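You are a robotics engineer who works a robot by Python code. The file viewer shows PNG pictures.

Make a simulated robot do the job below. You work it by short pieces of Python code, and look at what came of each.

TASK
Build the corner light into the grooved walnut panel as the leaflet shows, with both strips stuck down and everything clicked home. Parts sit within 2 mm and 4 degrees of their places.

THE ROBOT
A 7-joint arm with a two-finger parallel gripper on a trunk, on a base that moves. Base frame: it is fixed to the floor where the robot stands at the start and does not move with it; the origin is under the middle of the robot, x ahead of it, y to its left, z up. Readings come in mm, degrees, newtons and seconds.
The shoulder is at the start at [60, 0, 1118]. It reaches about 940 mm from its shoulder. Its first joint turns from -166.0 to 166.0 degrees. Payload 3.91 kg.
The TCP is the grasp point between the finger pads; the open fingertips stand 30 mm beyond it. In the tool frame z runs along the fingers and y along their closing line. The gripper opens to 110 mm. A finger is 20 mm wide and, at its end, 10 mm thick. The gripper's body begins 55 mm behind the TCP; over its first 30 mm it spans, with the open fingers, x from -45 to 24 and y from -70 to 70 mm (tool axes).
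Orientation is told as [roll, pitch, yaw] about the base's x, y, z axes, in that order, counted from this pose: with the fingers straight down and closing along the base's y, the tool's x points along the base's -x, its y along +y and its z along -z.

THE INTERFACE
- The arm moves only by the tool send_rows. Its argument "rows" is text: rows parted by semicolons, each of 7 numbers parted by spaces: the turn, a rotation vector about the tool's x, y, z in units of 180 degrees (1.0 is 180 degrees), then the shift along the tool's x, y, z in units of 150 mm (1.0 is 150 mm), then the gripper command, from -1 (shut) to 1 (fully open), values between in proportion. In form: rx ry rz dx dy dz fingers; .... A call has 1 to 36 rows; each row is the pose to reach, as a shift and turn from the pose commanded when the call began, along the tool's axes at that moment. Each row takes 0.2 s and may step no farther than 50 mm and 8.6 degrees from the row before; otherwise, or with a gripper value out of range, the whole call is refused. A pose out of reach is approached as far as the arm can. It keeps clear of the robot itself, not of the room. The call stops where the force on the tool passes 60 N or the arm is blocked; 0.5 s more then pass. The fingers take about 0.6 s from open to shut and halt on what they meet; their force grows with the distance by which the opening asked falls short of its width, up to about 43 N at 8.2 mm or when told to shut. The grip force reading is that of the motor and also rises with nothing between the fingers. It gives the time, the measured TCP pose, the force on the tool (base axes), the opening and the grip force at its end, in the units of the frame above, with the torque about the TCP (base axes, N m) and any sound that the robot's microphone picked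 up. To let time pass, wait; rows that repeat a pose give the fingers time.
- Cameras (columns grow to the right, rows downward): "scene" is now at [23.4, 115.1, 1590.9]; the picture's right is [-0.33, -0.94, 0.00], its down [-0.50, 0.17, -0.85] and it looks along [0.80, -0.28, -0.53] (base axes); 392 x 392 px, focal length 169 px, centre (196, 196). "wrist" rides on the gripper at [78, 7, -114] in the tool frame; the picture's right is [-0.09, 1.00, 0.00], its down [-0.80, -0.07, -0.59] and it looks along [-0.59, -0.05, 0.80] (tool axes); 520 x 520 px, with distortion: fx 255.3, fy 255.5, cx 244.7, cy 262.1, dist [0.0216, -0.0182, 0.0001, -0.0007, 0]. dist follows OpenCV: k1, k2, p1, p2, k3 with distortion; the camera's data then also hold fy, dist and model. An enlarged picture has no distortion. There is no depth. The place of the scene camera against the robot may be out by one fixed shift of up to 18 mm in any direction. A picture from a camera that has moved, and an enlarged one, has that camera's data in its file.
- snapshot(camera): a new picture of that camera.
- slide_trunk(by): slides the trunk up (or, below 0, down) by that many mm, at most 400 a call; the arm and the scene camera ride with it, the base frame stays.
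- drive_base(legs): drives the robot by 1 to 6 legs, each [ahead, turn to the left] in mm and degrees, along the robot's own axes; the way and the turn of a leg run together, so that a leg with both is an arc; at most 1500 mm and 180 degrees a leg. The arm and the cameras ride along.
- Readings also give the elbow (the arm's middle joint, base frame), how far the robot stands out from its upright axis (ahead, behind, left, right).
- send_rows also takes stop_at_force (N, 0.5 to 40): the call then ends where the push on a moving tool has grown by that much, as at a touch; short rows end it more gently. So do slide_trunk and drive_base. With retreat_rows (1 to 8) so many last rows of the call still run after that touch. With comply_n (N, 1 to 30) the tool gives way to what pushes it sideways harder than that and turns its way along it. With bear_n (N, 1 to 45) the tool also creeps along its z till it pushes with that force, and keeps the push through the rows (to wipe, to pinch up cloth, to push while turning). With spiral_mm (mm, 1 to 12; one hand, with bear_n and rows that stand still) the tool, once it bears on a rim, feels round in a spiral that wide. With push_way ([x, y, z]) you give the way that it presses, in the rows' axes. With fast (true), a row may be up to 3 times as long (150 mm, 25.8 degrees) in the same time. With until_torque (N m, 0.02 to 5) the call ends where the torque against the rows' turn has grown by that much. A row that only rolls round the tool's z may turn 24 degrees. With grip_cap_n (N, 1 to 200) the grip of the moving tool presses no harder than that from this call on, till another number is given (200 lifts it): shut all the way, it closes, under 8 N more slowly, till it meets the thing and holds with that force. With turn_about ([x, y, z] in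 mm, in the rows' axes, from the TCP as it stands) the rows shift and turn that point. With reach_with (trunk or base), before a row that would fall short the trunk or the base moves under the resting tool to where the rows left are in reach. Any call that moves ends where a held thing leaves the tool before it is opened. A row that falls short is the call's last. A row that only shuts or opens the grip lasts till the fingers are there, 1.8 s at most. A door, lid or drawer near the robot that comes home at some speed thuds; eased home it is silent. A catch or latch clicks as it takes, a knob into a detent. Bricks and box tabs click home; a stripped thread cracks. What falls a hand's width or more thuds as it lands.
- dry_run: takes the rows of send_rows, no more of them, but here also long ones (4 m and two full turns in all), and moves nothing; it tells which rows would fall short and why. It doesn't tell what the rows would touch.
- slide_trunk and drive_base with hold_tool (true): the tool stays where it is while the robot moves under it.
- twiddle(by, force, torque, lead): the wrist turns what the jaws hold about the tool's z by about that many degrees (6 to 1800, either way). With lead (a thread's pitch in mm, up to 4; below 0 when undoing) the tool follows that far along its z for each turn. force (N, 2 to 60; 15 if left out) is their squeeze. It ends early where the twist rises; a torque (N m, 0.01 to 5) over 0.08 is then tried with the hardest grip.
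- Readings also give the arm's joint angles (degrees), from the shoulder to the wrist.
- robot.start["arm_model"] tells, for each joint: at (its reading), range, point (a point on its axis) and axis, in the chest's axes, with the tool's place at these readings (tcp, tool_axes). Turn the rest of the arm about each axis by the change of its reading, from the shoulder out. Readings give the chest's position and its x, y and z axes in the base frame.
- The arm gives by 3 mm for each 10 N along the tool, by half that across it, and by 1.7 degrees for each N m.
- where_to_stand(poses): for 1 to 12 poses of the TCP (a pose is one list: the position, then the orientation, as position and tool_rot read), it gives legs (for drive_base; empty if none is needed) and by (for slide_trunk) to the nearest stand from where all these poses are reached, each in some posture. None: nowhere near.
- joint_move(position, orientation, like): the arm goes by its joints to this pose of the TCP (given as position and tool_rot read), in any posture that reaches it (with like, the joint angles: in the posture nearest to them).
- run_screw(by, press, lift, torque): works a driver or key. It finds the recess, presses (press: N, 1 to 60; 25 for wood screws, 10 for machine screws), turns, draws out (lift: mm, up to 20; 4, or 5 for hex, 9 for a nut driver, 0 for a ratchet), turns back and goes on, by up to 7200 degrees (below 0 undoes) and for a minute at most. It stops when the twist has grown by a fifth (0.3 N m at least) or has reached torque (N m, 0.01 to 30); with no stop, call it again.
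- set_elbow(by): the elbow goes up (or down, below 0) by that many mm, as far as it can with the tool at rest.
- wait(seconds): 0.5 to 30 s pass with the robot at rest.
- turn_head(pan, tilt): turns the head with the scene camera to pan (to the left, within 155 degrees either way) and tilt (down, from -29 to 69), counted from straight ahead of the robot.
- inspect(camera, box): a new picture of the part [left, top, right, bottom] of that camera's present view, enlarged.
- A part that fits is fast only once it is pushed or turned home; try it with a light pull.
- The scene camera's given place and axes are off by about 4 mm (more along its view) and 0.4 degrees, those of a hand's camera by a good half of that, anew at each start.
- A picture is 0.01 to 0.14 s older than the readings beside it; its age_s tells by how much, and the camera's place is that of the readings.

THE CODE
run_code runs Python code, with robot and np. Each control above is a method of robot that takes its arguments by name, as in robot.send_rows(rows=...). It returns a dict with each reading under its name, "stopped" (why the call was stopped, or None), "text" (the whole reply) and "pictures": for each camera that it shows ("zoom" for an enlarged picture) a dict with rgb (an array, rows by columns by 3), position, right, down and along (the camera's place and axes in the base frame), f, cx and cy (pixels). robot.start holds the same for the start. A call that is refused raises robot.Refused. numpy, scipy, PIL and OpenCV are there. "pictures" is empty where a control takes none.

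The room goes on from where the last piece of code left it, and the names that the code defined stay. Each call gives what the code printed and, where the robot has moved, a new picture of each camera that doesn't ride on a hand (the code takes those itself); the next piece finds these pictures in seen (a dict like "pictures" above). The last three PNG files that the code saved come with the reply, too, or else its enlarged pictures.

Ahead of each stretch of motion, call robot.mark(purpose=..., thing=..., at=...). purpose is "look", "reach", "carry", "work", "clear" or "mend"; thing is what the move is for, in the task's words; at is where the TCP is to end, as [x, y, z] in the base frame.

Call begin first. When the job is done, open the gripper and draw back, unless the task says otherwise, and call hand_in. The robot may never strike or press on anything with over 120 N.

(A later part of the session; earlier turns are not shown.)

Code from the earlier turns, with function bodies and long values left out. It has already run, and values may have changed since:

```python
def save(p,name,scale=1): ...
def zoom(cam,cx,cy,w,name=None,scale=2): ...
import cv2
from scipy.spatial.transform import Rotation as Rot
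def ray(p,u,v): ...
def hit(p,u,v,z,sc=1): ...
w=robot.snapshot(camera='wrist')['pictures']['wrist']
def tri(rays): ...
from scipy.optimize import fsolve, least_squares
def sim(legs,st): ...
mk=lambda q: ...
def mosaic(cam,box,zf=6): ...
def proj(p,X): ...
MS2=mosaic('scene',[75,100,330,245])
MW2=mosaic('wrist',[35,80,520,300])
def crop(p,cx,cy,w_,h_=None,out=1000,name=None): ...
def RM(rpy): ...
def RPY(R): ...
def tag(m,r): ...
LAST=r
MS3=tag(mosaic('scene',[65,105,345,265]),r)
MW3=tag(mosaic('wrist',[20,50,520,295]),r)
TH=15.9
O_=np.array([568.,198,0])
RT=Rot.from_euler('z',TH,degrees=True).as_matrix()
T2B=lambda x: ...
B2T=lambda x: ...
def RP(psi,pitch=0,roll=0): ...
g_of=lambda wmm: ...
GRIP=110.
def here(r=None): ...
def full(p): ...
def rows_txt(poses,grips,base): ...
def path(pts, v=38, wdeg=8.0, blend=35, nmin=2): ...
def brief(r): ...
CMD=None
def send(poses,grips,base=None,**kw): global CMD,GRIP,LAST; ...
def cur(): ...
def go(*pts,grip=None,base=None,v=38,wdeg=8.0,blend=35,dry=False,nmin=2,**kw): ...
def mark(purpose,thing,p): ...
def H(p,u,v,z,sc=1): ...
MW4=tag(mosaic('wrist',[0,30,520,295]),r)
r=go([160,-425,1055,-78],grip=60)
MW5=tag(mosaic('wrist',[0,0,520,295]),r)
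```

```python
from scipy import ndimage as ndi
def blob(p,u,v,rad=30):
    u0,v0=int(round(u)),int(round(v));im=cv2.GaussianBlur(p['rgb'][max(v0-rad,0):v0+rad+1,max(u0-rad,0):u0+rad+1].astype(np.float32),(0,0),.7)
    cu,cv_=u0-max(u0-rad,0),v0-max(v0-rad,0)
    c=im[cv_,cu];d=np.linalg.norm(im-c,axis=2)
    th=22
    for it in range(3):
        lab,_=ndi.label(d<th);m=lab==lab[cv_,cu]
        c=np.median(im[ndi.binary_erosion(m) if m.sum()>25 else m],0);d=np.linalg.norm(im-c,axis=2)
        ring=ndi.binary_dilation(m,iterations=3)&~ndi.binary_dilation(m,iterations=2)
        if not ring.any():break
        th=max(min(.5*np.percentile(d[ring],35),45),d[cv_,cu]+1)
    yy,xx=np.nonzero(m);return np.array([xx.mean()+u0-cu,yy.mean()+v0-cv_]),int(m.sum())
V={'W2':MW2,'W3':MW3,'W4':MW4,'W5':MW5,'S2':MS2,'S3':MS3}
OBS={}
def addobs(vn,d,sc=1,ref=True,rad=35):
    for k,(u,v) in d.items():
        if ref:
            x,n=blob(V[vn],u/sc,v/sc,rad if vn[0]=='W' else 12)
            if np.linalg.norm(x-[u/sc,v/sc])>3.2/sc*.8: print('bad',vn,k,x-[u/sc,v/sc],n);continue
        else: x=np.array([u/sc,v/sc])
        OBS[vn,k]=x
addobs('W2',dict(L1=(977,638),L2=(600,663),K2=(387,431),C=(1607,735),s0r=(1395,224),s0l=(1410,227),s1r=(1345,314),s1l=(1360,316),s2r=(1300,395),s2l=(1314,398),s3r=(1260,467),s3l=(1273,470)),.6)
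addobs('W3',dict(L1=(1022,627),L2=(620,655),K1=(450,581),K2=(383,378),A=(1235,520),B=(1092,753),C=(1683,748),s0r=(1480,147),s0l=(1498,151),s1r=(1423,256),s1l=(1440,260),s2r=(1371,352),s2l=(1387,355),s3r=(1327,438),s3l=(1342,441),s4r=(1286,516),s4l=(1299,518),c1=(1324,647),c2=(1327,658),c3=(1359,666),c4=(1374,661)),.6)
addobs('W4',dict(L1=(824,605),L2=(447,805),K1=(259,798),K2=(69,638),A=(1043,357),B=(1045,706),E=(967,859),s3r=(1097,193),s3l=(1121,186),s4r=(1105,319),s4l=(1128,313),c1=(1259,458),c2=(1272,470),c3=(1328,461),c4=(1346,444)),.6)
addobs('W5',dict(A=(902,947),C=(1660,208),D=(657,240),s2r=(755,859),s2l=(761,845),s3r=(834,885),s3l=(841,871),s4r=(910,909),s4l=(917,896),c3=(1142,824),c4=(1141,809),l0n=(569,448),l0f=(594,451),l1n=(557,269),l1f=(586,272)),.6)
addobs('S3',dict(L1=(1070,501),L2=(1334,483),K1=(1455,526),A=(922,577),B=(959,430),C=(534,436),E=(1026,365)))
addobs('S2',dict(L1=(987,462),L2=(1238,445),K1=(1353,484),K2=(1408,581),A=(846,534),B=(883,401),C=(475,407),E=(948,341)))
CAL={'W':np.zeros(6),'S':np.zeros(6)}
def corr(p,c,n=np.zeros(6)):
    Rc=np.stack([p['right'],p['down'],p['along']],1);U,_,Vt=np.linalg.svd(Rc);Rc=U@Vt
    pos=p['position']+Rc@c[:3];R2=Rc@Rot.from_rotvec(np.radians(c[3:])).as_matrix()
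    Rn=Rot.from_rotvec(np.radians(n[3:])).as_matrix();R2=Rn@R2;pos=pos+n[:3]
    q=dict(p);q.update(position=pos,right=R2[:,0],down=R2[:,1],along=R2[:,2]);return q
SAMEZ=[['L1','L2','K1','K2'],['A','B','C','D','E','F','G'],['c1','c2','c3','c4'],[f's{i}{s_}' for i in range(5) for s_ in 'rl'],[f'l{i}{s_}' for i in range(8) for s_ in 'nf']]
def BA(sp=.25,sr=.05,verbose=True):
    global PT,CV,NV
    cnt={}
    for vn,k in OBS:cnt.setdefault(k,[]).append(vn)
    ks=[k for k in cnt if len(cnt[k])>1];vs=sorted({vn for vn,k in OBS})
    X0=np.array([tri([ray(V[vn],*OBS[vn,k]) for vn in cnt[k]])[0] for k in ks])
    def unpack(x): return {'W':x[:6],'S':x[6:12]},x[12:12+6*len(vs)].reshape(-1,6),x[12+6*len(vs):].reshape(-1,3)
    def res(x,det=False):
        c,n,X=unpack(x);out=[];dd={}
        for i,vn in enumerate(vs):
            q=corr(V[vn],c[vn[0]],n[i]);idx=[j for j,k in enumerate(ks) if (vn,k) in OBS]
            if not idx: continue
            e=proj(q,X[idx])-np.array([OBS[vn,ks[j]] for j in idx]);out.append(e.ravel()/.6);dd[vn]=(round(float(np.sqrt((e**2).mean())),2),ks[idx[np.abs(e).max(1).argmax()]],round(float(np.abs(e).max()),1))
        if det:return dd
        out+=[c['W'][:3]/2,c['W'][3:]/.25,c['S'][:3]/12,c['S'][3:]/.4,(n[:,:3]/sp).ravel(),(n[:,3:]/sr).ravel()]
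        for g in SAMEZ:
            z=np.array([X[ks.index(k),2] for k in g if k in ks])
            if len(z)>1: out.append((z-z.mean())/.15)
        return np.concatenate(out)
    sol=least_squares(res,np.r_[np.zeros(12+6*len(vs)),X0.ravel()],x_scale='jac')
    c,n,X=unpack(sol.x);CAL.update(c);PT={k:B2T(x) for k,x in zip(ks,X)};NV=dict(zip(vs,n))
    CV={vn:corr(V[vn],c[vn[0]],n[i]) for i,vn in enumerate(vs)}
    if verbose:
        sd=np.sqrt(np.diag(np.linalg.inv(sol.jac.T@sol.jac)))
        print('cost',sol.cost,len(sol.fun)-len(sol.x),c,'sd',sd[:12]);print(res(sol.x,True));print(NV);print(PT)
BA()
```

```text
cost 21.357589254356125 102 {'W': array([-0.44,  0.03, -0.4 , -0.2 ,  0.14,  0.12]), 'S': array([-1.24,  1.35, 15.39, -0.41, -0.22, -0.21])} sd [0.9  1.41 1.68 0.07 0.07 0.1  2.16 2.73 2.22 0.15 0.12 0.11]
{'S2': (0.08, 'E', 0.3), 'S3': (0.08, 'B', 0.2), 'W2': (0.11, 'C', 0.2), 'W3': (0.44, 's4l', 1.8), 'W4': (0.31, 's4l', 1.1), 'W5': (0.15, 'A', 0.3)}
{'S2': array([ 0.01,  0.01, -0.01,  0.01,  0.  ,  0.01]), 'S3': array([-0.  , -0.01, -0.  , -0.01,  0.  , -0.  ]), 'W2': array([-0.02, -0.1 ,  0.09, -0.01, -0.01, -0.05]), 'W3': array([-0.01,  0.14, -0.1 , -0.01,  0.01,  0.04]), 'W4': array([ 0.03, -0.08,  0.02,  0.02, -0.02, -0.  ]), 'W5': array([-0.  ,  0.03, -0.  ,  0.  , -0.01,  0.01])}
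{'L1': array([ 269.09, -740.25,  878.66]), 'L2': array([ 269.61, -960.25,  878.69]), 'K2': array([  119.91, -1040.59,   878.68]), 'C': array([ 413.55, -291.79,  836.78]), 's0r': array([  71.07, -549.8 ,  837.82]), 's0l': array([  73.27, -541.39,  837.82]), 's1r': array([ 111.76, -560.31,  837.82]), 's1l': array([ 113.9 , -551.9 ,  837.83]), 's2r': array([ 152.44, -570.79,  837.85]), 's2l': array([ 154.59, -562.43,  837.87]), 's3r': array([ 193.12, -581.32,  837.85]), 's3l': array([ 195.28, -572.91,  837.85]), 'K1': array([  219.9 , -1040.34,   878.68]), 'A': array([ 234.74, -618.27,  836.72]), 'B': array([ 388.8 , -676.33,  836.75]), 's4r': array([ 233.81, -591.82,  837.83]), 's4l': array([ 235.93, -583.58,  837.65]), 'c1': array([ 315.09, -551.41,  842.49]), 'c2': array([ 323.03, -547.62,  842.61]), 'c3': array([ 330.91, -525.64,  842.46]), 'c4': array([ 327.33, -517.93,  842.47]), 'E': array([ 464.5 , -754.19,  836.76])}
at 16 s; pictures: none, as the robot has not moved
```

```python
del OBS['W3','s4l']; BA(verbose=False)
q2=crop(CV['W2'],1560/.6,350/.6,320,200,1200)
q3=crop(CV['W3'],1640/.6,295/.6,320,200,1200,'a.png')
q5=crop(CV['W5'],718/.6,680/.6,220,220,900,'b.png')
def TR(*o):
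    x,e=tri([ray(p,u,v) for p,u,v in o]);return B2T(x),e
def ortho(p,z,a0,a1,b0,b1,res=.1,name=None,step=10):
    # picture: up = +a, right = -b
    aa=np.arange(a1,a0,-res);bb=np.arange(b1,b0,-res)
    Bg,Ag=np.meshgrid(bb,aa);uv=proj(p,T2B(np.stack([Ag,Bg,np.full_like(Ag,z)],-1))).astype(np.float32)
    im=cv2.remap(p['rgb'],uv[...,0],uv[...,1],cv2.INTER_CUBIC);raw=im.copy()
    for a_ in np.arange(np.ceil(a0/step)*step,a1,step):
        y=int(round((a1-a_)/res));cv2.line(im,(0,y),(12,y),(0,255,0),1);cv2.putText(im,'%d'%a_,(14,y+4),0,.4,(0,255,0),1)
        for b_ in np.arange(np.ceil(b0/step)*step,b1,step): cv2.circle(im,(int(round((b1-b_)/res)),y),1,(0,255,0),-1)
    for b_ in np.arange(np.ceil(b0/step)*step,b1,step):
        x=int(round((b1-b_)/res));cv2.line(im,(x,0),(x,12),(0,255,0),1);cv2.putText(im,'%d'%b_,(x-20,24),0,.4,(0,255,0),1)
    if name: save(im,name)
    return im
o1=ortho(CV['W4'],881.7,245,295,-700,-650);o2=ortho(CV['W2'],881.7,245,295,-1065,-1015);o3=ortho(CV['W3'],881.7,45,95,-1065,-1015)
save(np.hstack([o1,o2,o3]),'c.png')
```

```text
at 16 s; pictures: a.png, b.png, c.png
```

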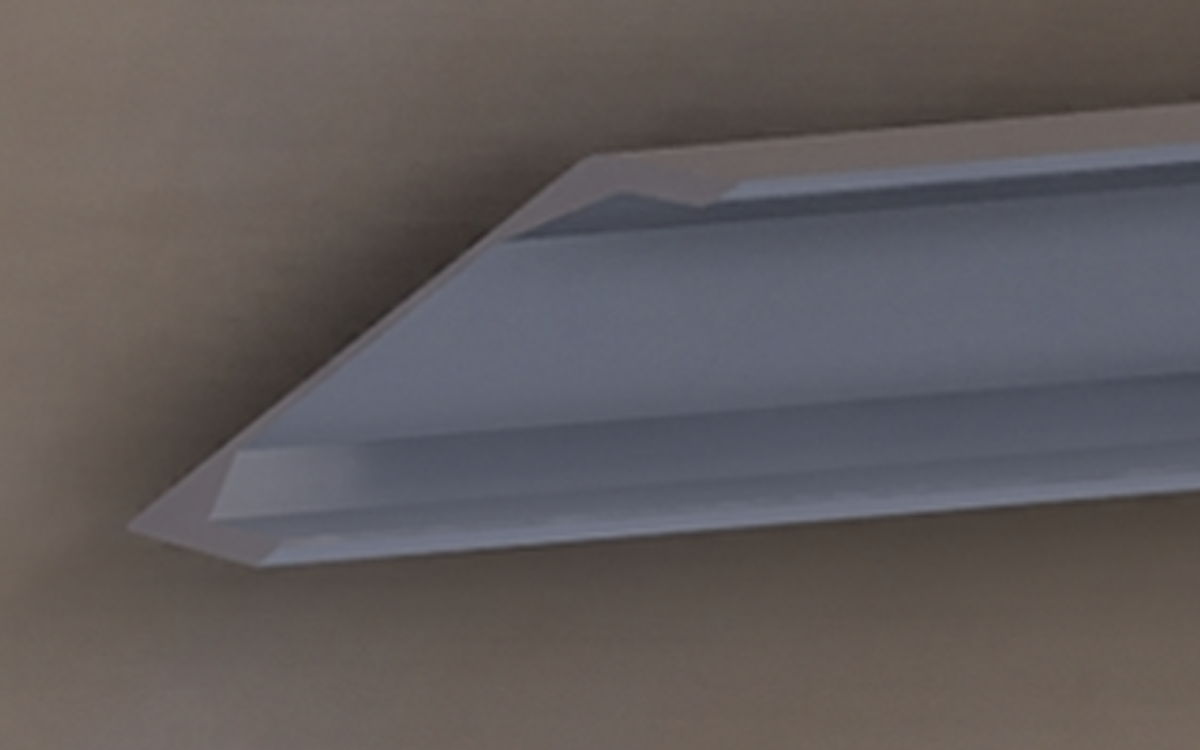

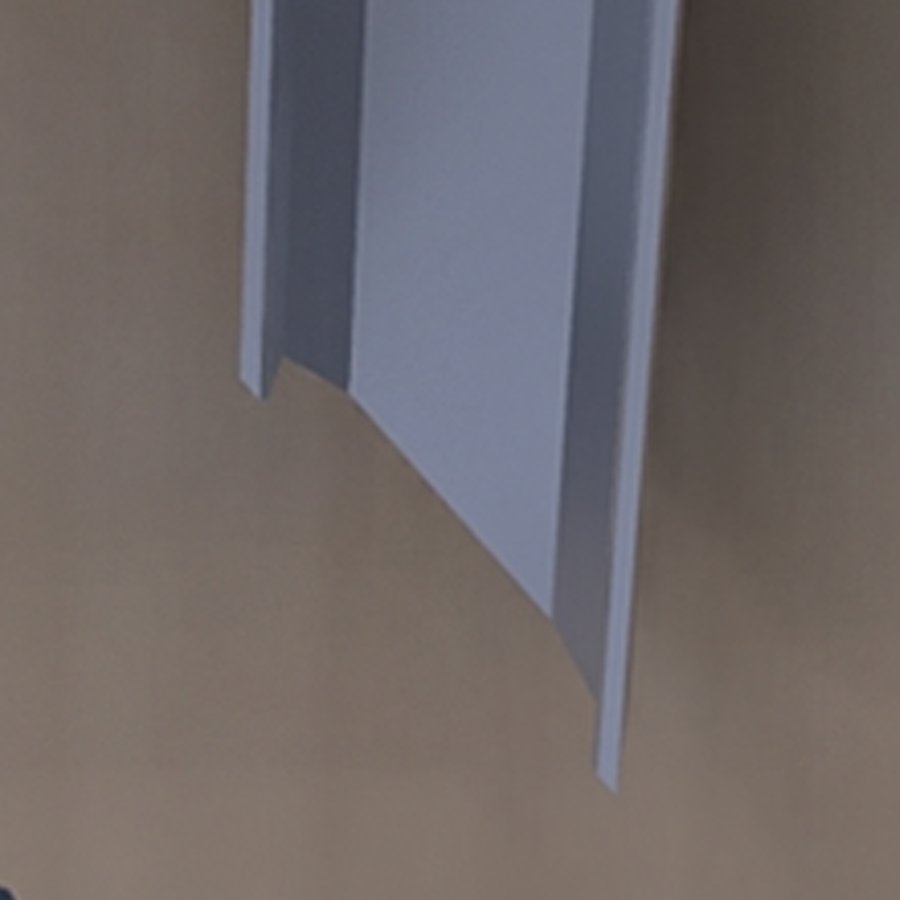

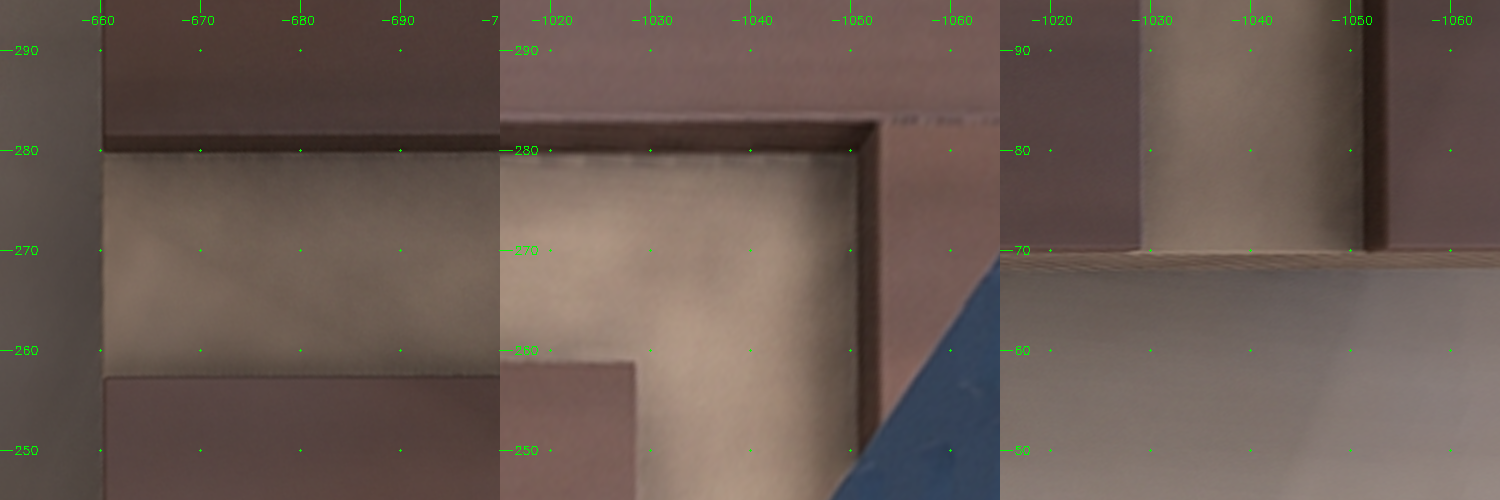

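```python
print('far top outer',TR((q2,187,561),(q3,259,568),(q5,616,794)))
print('far top inner',TR((q2,207,541),(q3,288,543),(q5,596,773)))
print('near top outer',TR((q2,612,243),(q3,741,180),(q5,240,376)))
print('near top inner',TR((q2,587,261),(q3,708,206),(q5,262,401)))
print('funnel far bot',TR((q2,176,436),(q3,238,450),(q5,552,618)))
print('funnel near bot',TR((q3,502,242),(q5,349,393)))
print('funnel near top',TR((q2,514,234),(q3,627,193),(q5,284,357)))
def Hp(p,u,v,ax_,val):
    o,d=ray(p,u,v);o=B2T(o);d=d@RT;return o+d*(val-o[ax_])/d[ax_]
x=TR((q2,187,561),(q3,259,568),(q5,616,794))[0]
print('far bottom',Hp(q2,76,503,1,x[1]),Hp(q3,126,527,1,x[1]))
zt=x[2]
o1=ortho(CV['S3'],zt,105,155,-115,-65);o2=ortho(CV['S3'],zt,105,155,-500,-450);o3=ortho(CV['W5'],zt,105,155,-345,-295)
save(np.hstack([o1,o2,o3]),'c.png')
print('panel corner',TR((CV['W2'],1195/.6,261/.6),(CV['W3'],1266/.6,170.5/.6),(CV['S3'],1025,737)))
print('panel corner',TR((CV['W2'],1104/.6,714/.6),(CV['W4'],1050/.6,637/.6),(CV['S3'],961,450)))
crop(CV['W5'],1010/.6,780/.6,330,330,900,'b.png');
```

```text
far top outer (array([ 141.92, -491.8 ,  863.04]), [0.09, 0.1, 0.01])
far top inner (array([ 140.48, -490.6 ,  862.95]), [0.24, 0.25, 0.15])
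near top outer (array([ 118.8 , -469.  ,  862.71]), [0.19, 0.12, 0.08])
near top inner (array([ 120.17, -470.35,  862.64]), [0.07, 0.11, 0.15])
funnel far bot (array([ 136.65, -486.71,  850.26]), [0.17, 0.03, 0.14])
funnel near bot (array([ 123.89, -473.99,  850.65]), [0.01, 0.01])
funnel near top (array([ 120.4 , -470.47,  855.19]), [0.19, 0.19, 0.04])
far bottom [ 141.86 -491.8   849.27] [ 141.71 -491.8   849.08]
panel corner (array([  69.49, -659.68,  880.07]), [0.31, 0.19, 0.13])
panel corner (array([ 327.48, -660.32,  883.57]), [0.09, 0.47, 0.55])
at 16 s; pictures: c.png, b.png
```

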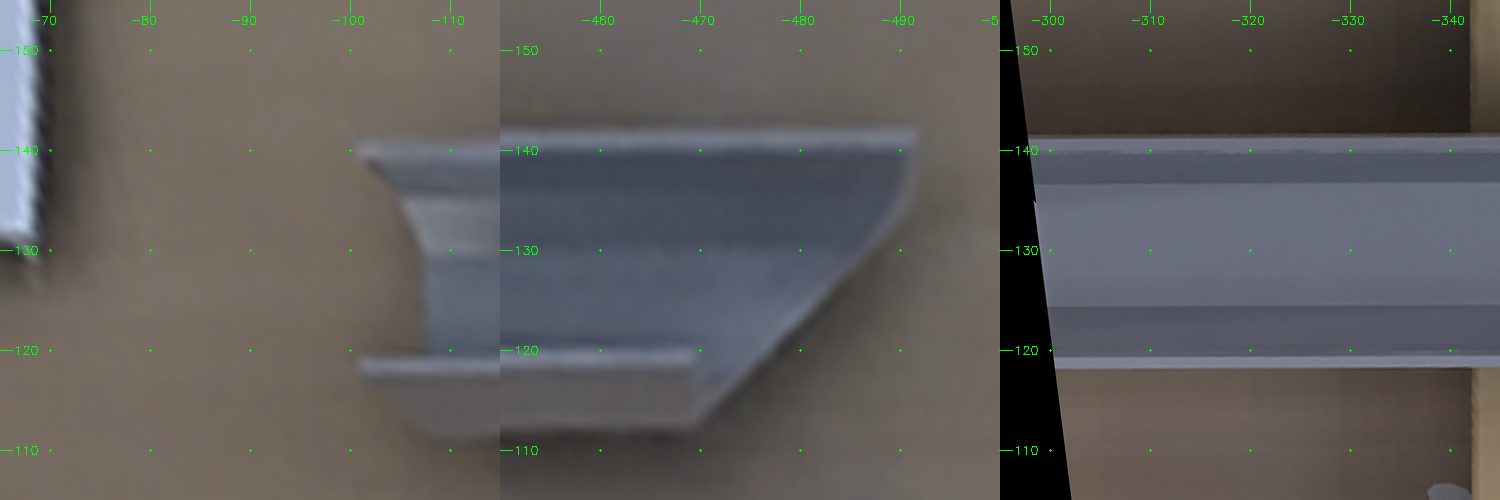

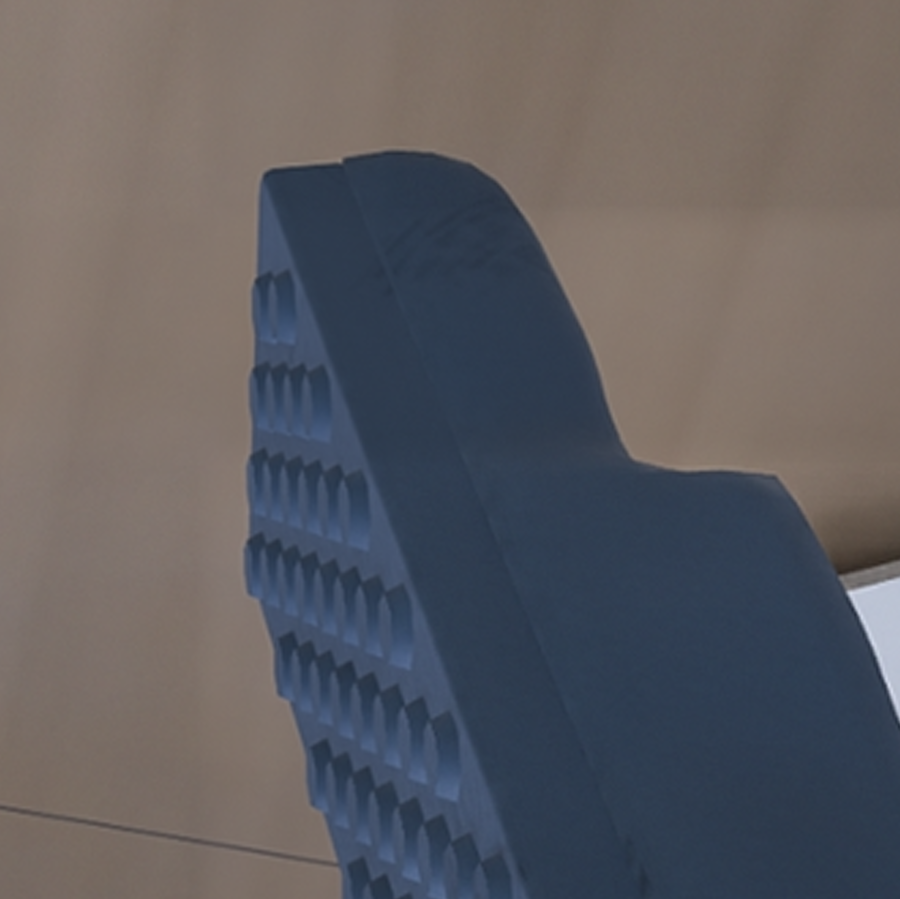

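```python
def toolpt(p,x): return p['tcp']+RM(p['rot'])@np.array(x,float)
def totool(p):
    R=RM(p['rot']);q=dict(p);q.update(position=R.T@(p['position']-p['tcp']),right=R.T@p['right'],down=R.T@p['down'],along=R.T@p['along']);return q
ims=[]
for vn in('W3','W4','W5'):
    p=CV[vn];print(vn,totool(V[vn])['position'],totool(p)['position'],p['width']);row=[]
    for sg in(-1,1):
        P=[toolpt(p,[x,sg*(p['width']/2+y),z]) for x,y,z in[(-10,0,20),(-10,0,30),(10,0,30),(10,0,20),(10,10,20),(10,10,30),(10,0,30)]]
        c=proj(p,P).mean(0);q=crop(p,*c,300,300,500);uv=proj(q,P)
        cv2.polylines(q['rgb'],[(uv*16).round().astype(np.int32)],False,(255,255,0),1,cv2.LINE_AA,4);row.append(q['rgb'])
    ims.append(np.vstack(row))
save(np.hstack(ims),'a.png')
```

```text
W3 [  77.68    6.6  -114.2 ] [  77.85    6.44 -114.43] 110.0
W4 [  76.97    7.14 -114.89] [  77.13    6.81 -115.25] 79.8
W5 [  77.95    8.21 -114.96] [  78.17    7.95 -115.32] 60.1
at 16 s; pictures: a.png
```

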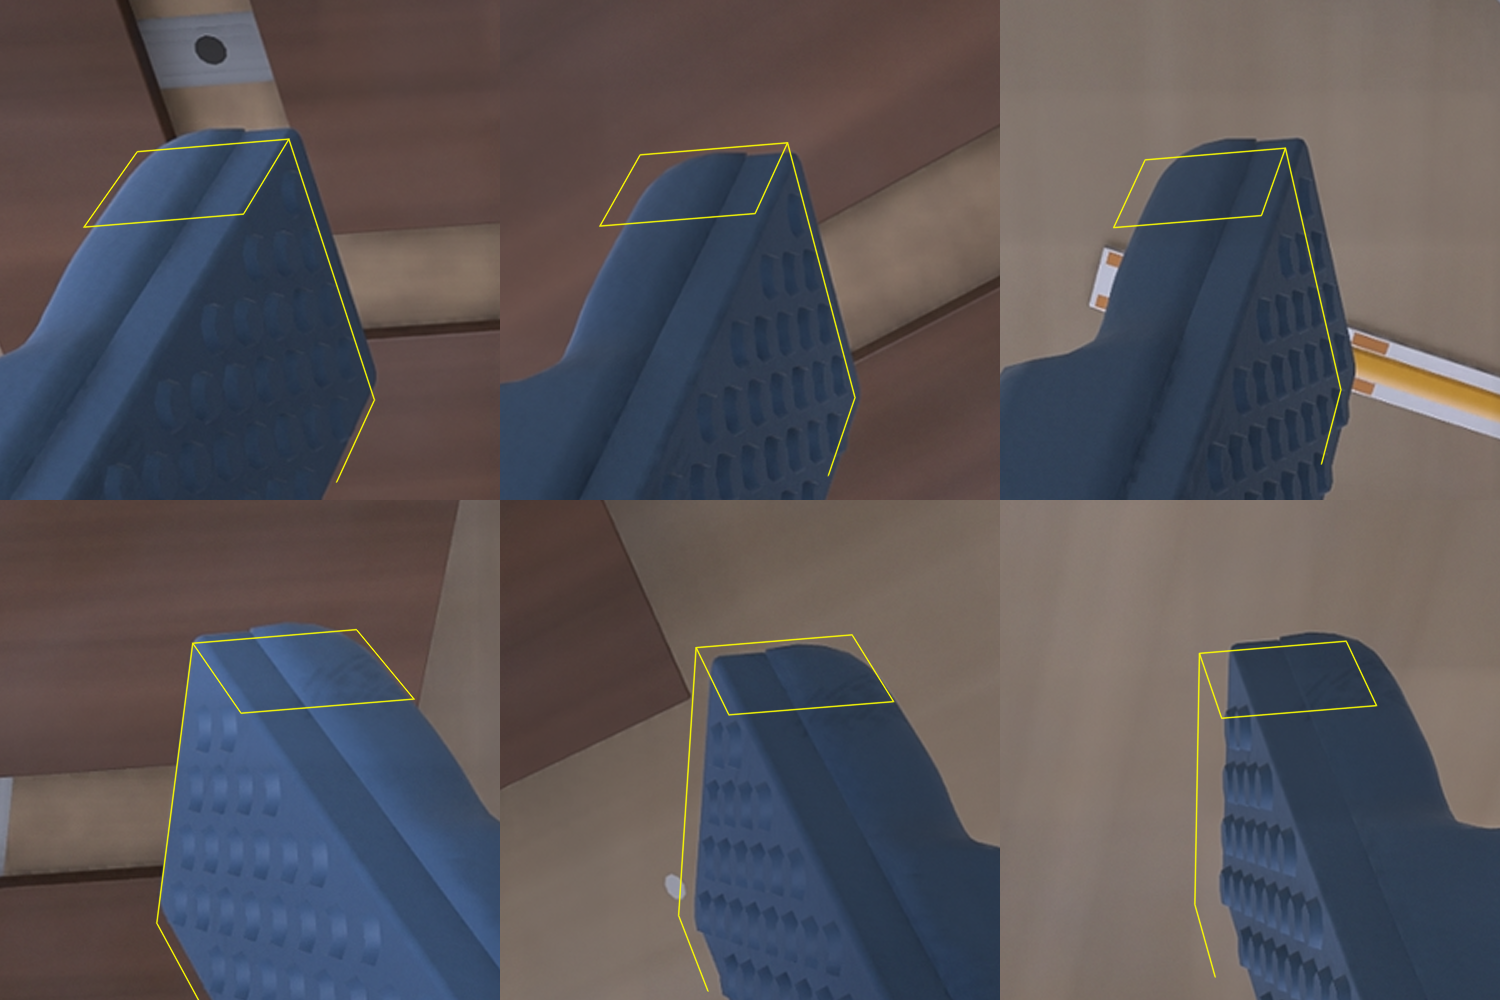

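```python
Rm=np.array([[-0.0879,0.9961,0],[-0.8014,-0.0707,-0.594],[-0.5917,-0.0521,0.8045]]).T
U,_,Vt=np.linalg.svd(Rm);Rm=U@Vt;Pm=np.array([77.7,6.85,-114.3])
def campose(p):
    Rc=np.stack([p['right'],p['down'],p['along']],1);U,_,Vt=np.linalg.svd(Rc);R=U@Vt@Rm.T
    return p['position']-R@Pm,RPY(R)
def retag(p):
    p['tcp'],p['rot']=campose(p);return p
print(campose(w),robot.start['position'],robot.start['tool_rot'])
for vn in('W2','W3','W4','W5'):
    print(vn,V[vn]['tcp'],V[vn]['rot'],campose(V[vn]),B2T(campose(V[vn])[0]));retag(V[vn])
BA(sp=.1,sr=.02)
ims=[]
for vn in('W3','W4','W5'):
    p=CV[vn];row=[]
    for sg in(-1,1):
        P=[toolpt(p,[x,sg*(p['width']/2+y),z]) for x,y,z in[(-10,0,20),(-10,0,30),(10,0,30),(10,0,20),(10,10,20),(10,10,30),(10,0,30)]]
        c=proj(p,P).mean(0);q=crop(p,*c,300,300,400);uv=proj(q,P)
        cv2.polylines(q['rgb'],[(uv*16).round().astype(np.int32)],False,(255,255,0),1,cv2.LINE_AA,4);row.append(q['rgb'])
    ims.append(np.vstack(row))
save(np.hstack(ims),'a.png')
r_=robot.snapshot(camera='wrist');print(r_['text'],r_.keys())
```

```text
(array([ 332.  , -245.24, 1194.7 ]), array([ 0., -0.,  0.])) [330.8, -246.2, 1195.5] [-0.1, 0.0, 0.0]
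W2 [ 837.4 -616.3 1196.3] [ 0.   0.  16.6] (array([ 837.83, -616.08, 1195.02]), array([-0.02, -0.01, 16.69])) [  36.48 -856.86 1195.02]
W3 [ 909.9 -594.2 1195.5] [ 0.   0.  16.7] (array([ 910.03, -594.49, 1195.42]), array([-0.01, -0.02, 16.67])) [ 111.84 -855.87 1195.42]
W4 [ 960.8 -417.7 1116.1] [-0.2 -0.2 -8.2] (array([ 961.71, -417.47, 1116.78]), array([-0.24, -0.26, -8.09])) [ 210.03 -699.78 1116.78]
W5 [ 838.4 -166.3 1055.6] [  0.    0.1 -61.8] (array([ 839.4 , -165.44, 1056.24]), array([ -0.02,   0.12, -61.83])) [ 161.45 -423.89 1056.24]
cost 18.406869206862893 100 {'W': array([-0.04, -0.02, -0.38, -0.2 ,  0.1 ,  0.14]), 'S': array([-1.82,  1.06, 15.65, -0.42, -0.19, -0.19])} sd [0.58 1.27 1.61 0.05 0.05 0.06 1.85 2.51 1.92 0.14 0.11 0.08]
{'S2': (0.09, 'E', 0.3), 'S3': (0.08, 'L1', 0.2), 'W2': (0.2, 'C', 0.5), 'W3': (0.33, 'c2', 1.3), 'W4': (0.24, 'c2', 1.1), 'W5': (0.15, 's4l', 0.3)}
{'S2': array([ 0.  ,  0.01, -0.  ,  0.01,  0.  ,  0.  ]), 'S3': array([-0.  , -0.01,  0.  , -0.01,  0.  , -0.  ]), 'W2': array([ 0.02, -0.05,  0.04, -0.01, -0.01, -0.04]), 'W3': array([-0.04,  0.06, -0.05,  0.  ,  0.02,  0.04]), 'W4': array([ 0.02, -0.02,  0.01,  0.  , -0.01, -0.01]), 'W5': array([-0.  ,  0.01,  0.  , -0.  ,  0.  ,  0.01])}
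{'L1': array([ 269.03, -740.08,  878.71]), 'L2': array([ 269.43, -960.04,  878.75]), 'K2': array([  119.71, -1040.29,   878.78]), 'C': array([ 413.66, -291.91,  836.81]), 's0r': array([  71.15, -549.67,  837.95]), 's0l': array([  73.34, -541.26,  837.95]), 's1r': array([ 111.8 , -560.19,  837.95]), 's1l': array([ 113.95, -551.78,  837.95]), 's2r': array([ 152.49, -570.65,  837.95]), 's2l': array([ 154.65, -562.29,  837.97]), 's3r': array([ 193.16, -581.17,  837.94]), 's3l': array([ 195.33, -572.76,  837.95]), 'K1': array([  219.68, -1040.14,   878.74]), 'A': array([ 234.76, -618.12,  836.75]), 'B': array([ 388.73, -676.27,  836.76]), 's4r': array([ 233.83, -591.69,  837.94]), 'c1': array([ 315.13, -551.32,  842.48]), 'c2': array([ 323.06, -547.55,  842.6 ]), 'c3': array([ 330.94, -525.59,  842.47]), 'c4': array([ 327.37, -517.88,  842.47]), 'E': array([ 464.33, -754.12,  836.78]), 's4l': array([ 235.98, -583.23,  837.94])}
taken dict_keys(['stopped', 'text', 'taken', 'pictures'])
at 16 s; pictures: a.png
```

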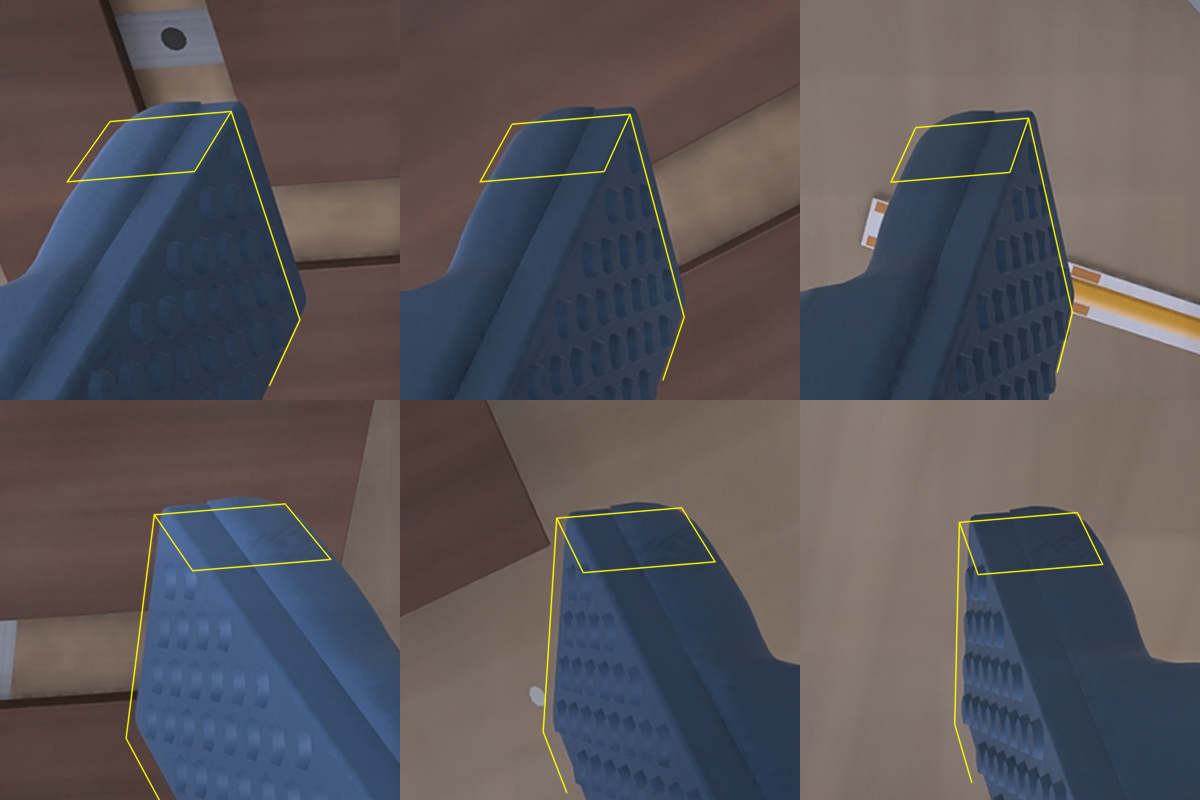

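```python
FO=[]
vals={'W3':[(242,101),(308,301),(162,108),(135,320)],'W4':[(237,106),(286,303),(167,111),(153,322)],'W5':[(234,110),(275,298),(168,113),(163,312)]}
for vn in vals:
    p=CV[vn]
    for i,sg in enumerate((-1,1)):
        P=[toolpt(p,[x,sg*(p['width']/2+y),z]) for x,y,z in[(-10,0,20),(-10,0,30),(10,0,30),(10,0,20),(10,10,20),(10,10,30),(10,0,30)]]
        c=proj(p,P).mean(0)
        for j,sx in enumerate((1,-1)): FO.append((vn,sx,sg,c-150+np.array(vals[vn][2*i+j])*.75))
Pm0=Pm.copy();FTOOL={vn:(V[vn]['tcp'].copy(),RM(V[vn]['rot'])) for vn in vals}
def BA(sp=.1,sr=.02,verbose=True,pts=True):
    global PT,CV,NV,Pm
    cnt={}
    for vn,k in OBS:cnt.setdefault(k,[]).append(vn)
    ks=[k for k in cnt if len(cnt[k])>1];vs=sorted({vn for vn,k in OBS})
    X0=np.array([tri([ray(V[vn],*OBS[vn,k]) for vn in cnt[k]])[0] for k in ks])
    def unpack(x): return {'W':x[:6],'S':x[6:12],'F':x[12:18]},x[18:18+6*len(vs)].reshape(-1,6),x[18+6*len(vs):].reshape(-1,3)
    def res(x,det=False):
        c,n,X=unpack(x);out=[];dd={}
        for i,vn in enumerate(vs):
            q=corr(V[vn],c[vn[0]],n[i]);idx=[j for j,k in enumerate(ks) if (vn,k) in OBS]
            if not idx: continue
            e=proj(q,X[idx])-np.array([OBS[vn,ks[j]] for j in idx]);out.append(e.ravel()/.5);dd[vn]=(round(float(np.sqrt((e**2).mean())),2),ks[idx[np.abs(e).max(1).argmax()]],round(float(np.abs(e).max()),1))
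        F=c['F'];ef=[]
        for vn,sx,sg,uv in FO:
            t,R=FTOOL[vn];ef.append((proj(corr(V[vn],c['W']),t+R@(F[:3]+[sx*(9.5+F[3]),sg*(V[vn]['width']/2+F[4]),30+F[5]]))-uv)/([1,1] if sx>0 else [1.2,5]))
        dd['fing']=np.round(np.std(ef),2)
        if det:return dd
        out+=ef+[F/[.3,.3,.3,.5,.3,.2],c['W'][:3]/2,c['W'][3:]/.25,c['S'][:3]/12,c['S'][3:]/.4]
        k_=np.array([4 if vn in('W2','S2','W3','S3') else 1 for vn in vs])[:,None]
        out+=[(n[:,:3]/sp/k_).ravel(),(n[:,3:]/sr/k_).ravel()]
        for g in SAMEZ:
            z=np.array([X[ks.index(k),2] for k in g if k in ks])
            if len(z)>1: out.append((z-z.mean())/.1)
        return np.concatenate(out)
    sol=least_squares(res,np.r_[np.zeros(18+6*len(vs)),X0.ravel()],x_scale='jac',loss='soft_l1',f_scale=2)
    c,n,X=unpack(sol.x);CAL.update(c);PT={k:B2T(x) for k,x in zip(ks,X)};NV=dict(zip(vs,n));Pm=Pm0-c['F'][:3]
    CV={vn:retag_keep(corr(V[vn],c[vn[0]],n[i]),V[vn],vn) for i,vn in enumerate(vs)}
    if verbose:
        sd=np.sqrt(np.diag(np.linalg.inv(sol.jac.T@sol.jac)))
        print('cost',sol.cost,len(sol.fun)-len(sol.x),c,'sd',sd[:18]);print(res(sol.x,True))
        if pts: print(' '.join(f'{k}{v}' for k,v in PT.items()))
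def retag_keep(q,p,vn):
    if vn[0]=='W': q['tcp'],q['rot']=campose(p)
    return q
BA()
def true():
    p=robot.snapshot(camera='wrist')['pictures']['wrist'];t,e=campose(p)
    h=np.r_[B2T(t),(e[2]-TH+180)%360-180,e[1],e[0]]
    if CMD is not None: h[3]+=360*round((CMD[3]-h[3])/360)
    return h
cur=true
def wview(name,box,zf=6):
    m=retag(tag(mosaic('wrist',box,zf),LAST));V[name]=m;CV[name]=corr(m,CAL['W']);return CV[name]
def sview(name,box,zf=6):
    m=tag(mosaic('scene',box,zf),LAST);V[name]=m;CV[name]=corr(m,CAL['S']);return CV[name]
print(true())
r=go([129.9,-290.5,925,-89.9],grip=46);print(true())
save(wview('W6',[30,0,480,295]),'b.png',.55)
```

```text
cost 20.877214499678598 124 {'W': array([-0.82,  1.08, -1.58, -0.23,  0.18,  0.06]), 'S': array([-0.45,  0.39, 13.97, -0.41, -0.25, -0.27]), 'F': array([-0.04,  0.05,  0.03,  0.17,  0.43,  0.02])} sd [0.35 0.38 0.57 0.06 0.05 0.04 1.58 2.02 1.04 0.13 0.11 0.08 0.27 0.26 0.3  0.12 0.14 0.2 ]
{'S2': (0.07, 'E', 0.2), 'S3': (0.08, 'B', 0.2), 'W2': (0.09, 's3l', 0.2), 'W3': (0.34, 'c2', 1.5), 'W4': (0.2, 'c2', 0.9), 'W5': (0.13, 'c3', 0.3), 'fing': np.float64(0.7)}
L1[ 269.19 -740.5   880.26] L2[ 270.03 -960.55  880.28] K2[  120.4  -1041.1    880.27] C[ 413.07 -291.87  838.31] s0r[  70.89 -550.44  839.5 ] s0l[  73.07 -542.02  839.5 ] s1r[ 111.58 -560.88  839.5 ] s1l[ 113.71 -552.47  839.5 ] s2r[ 152.29 -571.25  839.5 ] s2l[ 154.43 -562.88  839.51] s3r[ 192.99 -581.71  839.5 ] s3l[ 195.14 -573.29  839.5 ] K1[  220.42 -1040.71   880.27] A[ 234.67 -618.58  838.3 ] B[ 388.84 -676.43  838.3 ] s4r[ 233.69 -592.15  839.49] c1[ 314.95 -551.58  844.  ] c2[ 322.88 -547.81  844.06] c3[ 330.73 -525.82  844.  ] c4[ 327.14 -518.11  844.  ] E[ 464.67 -754.2   838.31] s4l[ 235.83 -583.69  839.5 ]
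[ 161.51 -423.92 1056.21  -77.73    0.12   -0.02]
t 17.7 T [ 129.13 -290.59  923.6   -90.      0.1    -0.1 ] F [-0.91 -0.26  0.7 ] M [0.04 0.02 0.01] w 45.8 gf 0.1 q [-63.5, 34.0, -19.9, 119.1, 22.3, 30.4, 118.3] stopped None ["joints allow a turn about the tool's z of: [90.0, -360.0]"]
[ 129.9  -289.62  922.67  -90.12   -0.01    0.04]
at 18 s; pictures: scene, b.png
```

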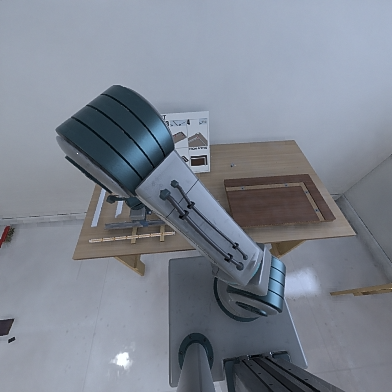

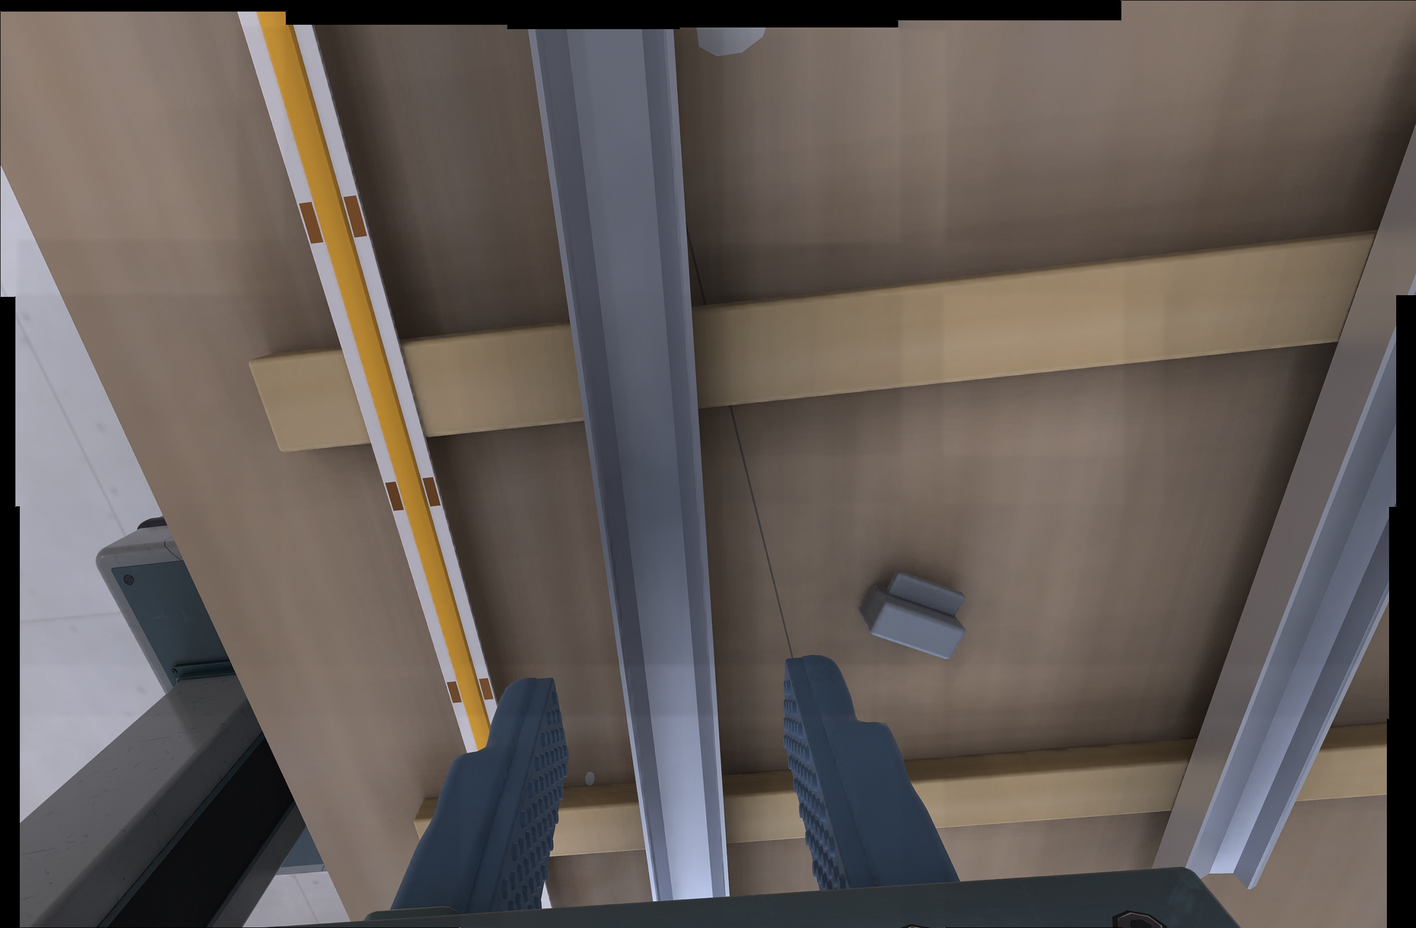

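```python
addobs('W6',dict(l2n=(454,692),l2f=(486,689),l3n=(394,496),l3f=(431,492),l4n=(311,223),l4f=(356,216),D=(590,778)),.55,rad=60)
addobs('S3',dict(l0f=(656,767),l0n=(656,777),l1f=(585,773),l1n=(585,783),l2f=(514,780),l2n=(514,790),l3f=(443,787),l3n=(442,797),l4f=(372,794),l4n=(370,804)))
def auto(vn,keys,rad=60,tol=12):
    for k in keys:
        if k not in PT: continue
        uv=proj(CV[vn],T2B(PT[k]));h_,w_=V[vn]['rgb'].shape[:2]
        if not(20<uv[0]<w_-20 and 20<uv[1]<h_-20):continue
        x,n=blob(V[vn],*uv,rad if vn[0]=='W' else 12)
        ok=np.linalg.norm(x-uv)<(tol if vn[0]=='W' else 2.5);print(vn,k,x-uv,n,ok,end=' | ')
        if ok: OBS[vn,k]=x
    print()
sview('S6',[190,155,345,240]);auto('S6',['L1','L2','K1','K2','A','B','E'])
BA()
def profile(p,z,ax_,lo,hi,s0,s1,res=.04):
    # mean colour along a line; ax_=0: profile over a (averaged over b s0..s1), 1: over b
    t=np.arange(lo,hi,res);s_=np.linspace(s0,s1,40);Tt,Ss=np.meshgrid(t,s_)
    X=np.stack([Tt,Ss,np.full_like(Tt,z)] if ax_==0 else [Ss,Tt,np.full_like(Tt,z)],-1)
    uv=proj(p,T2B(X)).astype(np.float32);return t,cv2.remap(p['rgb'].astype(np.float32),uv[...,0],uv[...,1],cv2.INTER_CUBIC).mean(0)
from scipy.signal import find_peaks
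def edges(p,z,ax_,lo,hi,s0,s1,th=12,sm=2):
    t,c=profile(p,z,ax_,lo,hi,s0,s1);g=ndi.gaussian_filter1d(c,sm,axis=0,order=1)/.04;m=np.linalg.norm(g,axis=1)
    return [(round(float(t[i]),2),int(m[i]*np.sign(g[i].sum()))) for i in find_peaks(m,height=th,prominence=th*.6)[0]]
ZT=PT['A'][2];print(ZT)
for b_ in(-190,-230,-280,-320,-350): print(b_,edges(CV['W6'],ZT+26,0,114,146,b_-3,b_+3,th=25))
for b_ in(-320,-400,-455): print(b_,edges(CV['W5'],ZT+26,0,114,146,b_-3,b_+3,th=25))
q2=crop(CV['W2'],1560/.6,350/.6,320,200,1200);q3=crop(CV['W3'],1640/.6,295/.6,320,200,1200);q5=crop(CV['W5'],718/.6,680/.6,220,220,900)
print('far top outer',TR((q2,187,561),(q3,259,568),(q5,616,794)),'near top outer',TR((q2,612,243),(q3,741,180),(q5,240,376)))
print(true())
```

```text
bad S3 l3n [4.46 7.48] 132
S6 L1 [ 0.11 -0.17] 27 True | S6 L2 [-0.03  0.11] 27 True | S6 K1 [0.23 0.21] 32 True | S6 K2 [0.53 0.27] 37 True | S6 A [-4.71  4.42] 180 False | S6 B [ 0.08 -0.14] 17 True | S6 E [0.07 0.07] 22 True | 
cost 31.133574886972262 156 {'W': array([-0.8 ,  1.02, -1.8 , -0.22,  0.17,  0.02]), 'S': array([-1.1 ,  1.9 , 14.01, -0.35, -0.21, -0.35]), 'F': array([0.06, 0.04, 0.04, 0.2 , 0.47, 0.02])} sd [0.34 0.38 0.56 0.05 0.05 0.04 1.22 1.5  0.88 0.09 0.08 0.06 0.27 0.26 0.3  0.12 0.14 0.2 ]
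{'S2': (0.14, 'E', 0.4), 'S3': (0.36, 'l0f', 1.1), 'S6': (0.11, 'L2', 0.2), 'W2': (0.1, 's3l', 0.2), 'W3': (0.35, 'c2', 1.5), 'W4': (0.2, 'c2', 0.9), 'W5': (0.13, 's4l', 0.3), 'W6': (0.09, 'D', 0.2), 'fing': np.float64(0.68)}
L1[ 269.05 -740.5   880.19] L2[ 270.06 -960.7   880.22] K2[  120.36 -1041.44   880.22] C[ 412.84 -291.48  837.89] s0r[  70.53 -550.45  839.26] s0l[  72.71 -542.04  839.26] s1r[ 111.25 -560.87  839.26] s1l[ 113.38 -552.46  839.26] s2r[ 152.   -571.24  839.26] s2l[ 154.13 -562.87  839.27] s3r[ 192.73 -581.66  839.25] s3l[ 194.88 -573.24  839.25] K1[  220.47 -1040.99   880.22] A[ 234.49 -618.53  837.92] B[ 388.9  -676.33  837.91] s4r[ 233.47 -592.08  839.25] c1[ 314.79 -551.43  843.68] c2[ 322.72 -547.64  843.73] c3[ 330.56 -525.64  843.68] c4[ 326.96 -517.93  843.68] E[ 464.89 -754.19  837.91] s4l[ 235.6  -583.62  839.25] D[ 100.41 -339.62  837.87] l0n[  73.01 -400.53  851.09] l0f[  81.64 -400.35  851.05] l1n[  71.89 -350.75  851.08] l1f[  80.6  -350.57  851.08] l2n[  70.94 -300.98  851.09] l2f[  79.59 -300.82  851.08] l3f[  78.54 -251.21  851.08] l4n[  68.87 -201.83  851.12] l4f[  77.5  -201.64  851.07]
837.9239652798608
-190 [(116.52, 355), (117.68, -278), (122.64, 143), (134.52, -185), (137.92, 101), (138.36, 116), (139.52, -564)]
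-230 [(116.72, 145), (117.84, -207), (118.36, -37), (122.84, 104), (134.72, -115), (138.12, 107), (138.56, 33), (139.72, -420)]
-280 [(116.96, 224), (118.08, -272), (118.6, -84), (123.04, 199), (134.96, -223), (138.36, 53), (138.8, 113), (139.96, -427)]
-320 [(116.76, -66), (117.08, 719), (117.4, -52), (117.92, 31), (118.24, -434), (118.52, 57), (118.76, -81), (119.44, -35), (123.16, 315), (135.12, -375), (135.44, 36), (138.52, 71), (138.96, 289), (139.28, -33), (139.8, 78), (140.12, -819), (140.44, 56)]
-350 [(116.88, -61), (117.2, 650), (117.56, -61), (118.04, 40), (118.36, -457), (118.88, -225), (119.56, 164), (122.96, -27), (123.32, 267), (134.92, 35), (135.24, -456), (135.56, 53), (138.76, -29), (139.12, 432), (139.4, -54), (139.96, 80), (140.28, -787), (140.64, 60)]
-320 [(117.24, 290), (118.08, 39), (118.4, -275), (118.72, 26), (118.96, -27), (119.6, 28), (123.48, 133), (135.76, -141), (138.76, 106), (139.2, 46), (140.32, -262), (140.72, -151)]
-400 [(117.68, 166), (118.8, -169), (119.32, -80), (123.92, 149), (136.2, -143), (139.2, 99), (140.76, -207), (141.52, 27)]
-455 [(117.92, 203), (119.08, -237), (120.32, -29), (124.16, 209), (136.48, -210), (136.92, 30), (139.84, 123), (141.04, -232)]
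far top outer (array([ 141.3 , -492.21,  864.29]), [0.08, 0.09, 0.01]) near top outer (array([ 118.12, -469.44,  863.93]), [0.19, 0.12, 0.09])
[ 129.88 -289.52  922.67  -90.12   -0.01    0.04]
at 18 s; pictures: 200_zoom.png, 201_zoom.png, 202_zoom.png
```

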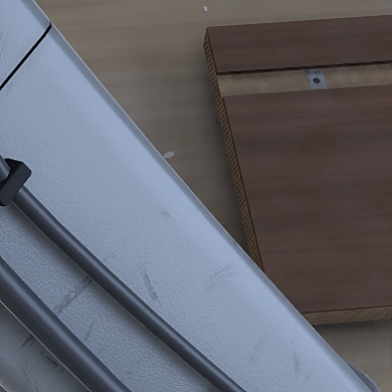

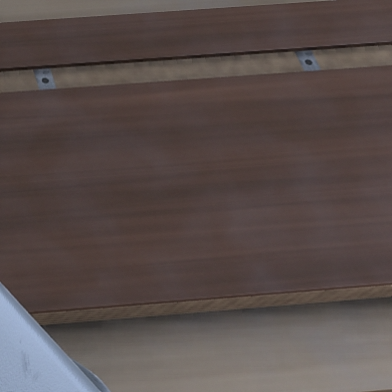

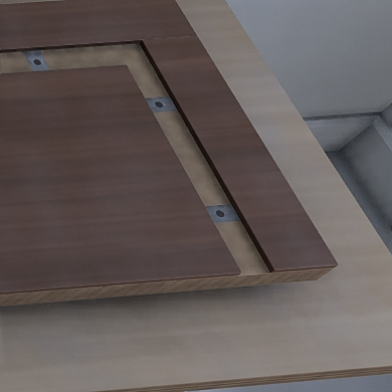

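```python
def nopic(): save(np.zeros((8,8,3)),'n.png')
def go_grip(p,wclose=0,cap=30,v=20,**kw):
    base=cur();P=list(path([base,p],v));G=[GRIP]*len(P)+[wclose];P.append(P[-1])
    return send(P,G,base,grip_cap_n=cap,**kw)
mark('reach','long channel',[128.5,-291,886])
r=go_grip([128.5,-291,886,-89.73]);G1=true();print(G1)
p=wview('W7',[170,0,330,290]);save(p,'b.png',.4)
for b_ in(-200,-230,-270,-330): print(b_,edges(p,ZT+26,0,114,146,b_-3,b_+3,th=100))
```

```text
t 20.4 T [ 126.49 -291.09  887.    -89.7     0.1    -0.2 ] F [-0.26 -0.55  0.3 ] M [-0.05 -0.01  0.01] w 22.7 gf 25.4 q [-61.1, 38.4, -16.7, 119.4, 24.8, 25.6, 115.7] stopped None ["joints allow a turn about the tool's z of: [90.0, -360.0]"]
[ 125.97 -290.99  886.21  -89.65   -0.09   -0.24]
-200 [(114.88, -274), (119.96, 145), (131.68, -170), (135.2, 132), (135.64, 104), (136.76, -578)]
-230 [(115.04, -200), (120.16, 104), (131.84, -104), (135.36, 118), (136.96, -433)]
-270 [(115.8, -125), (120.4, 181), (132.08, -284), (135.44, -103), (135.64, 154), (137.2, -371)]
-330 [(114.44, 884), (115.6, -562), (116.12, -209), (116.92, 114), (120.68, 338), (132.44, -573), (136.36, 482), (137.56, -988)]
at 20 s; pictures: scene, b.png
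```

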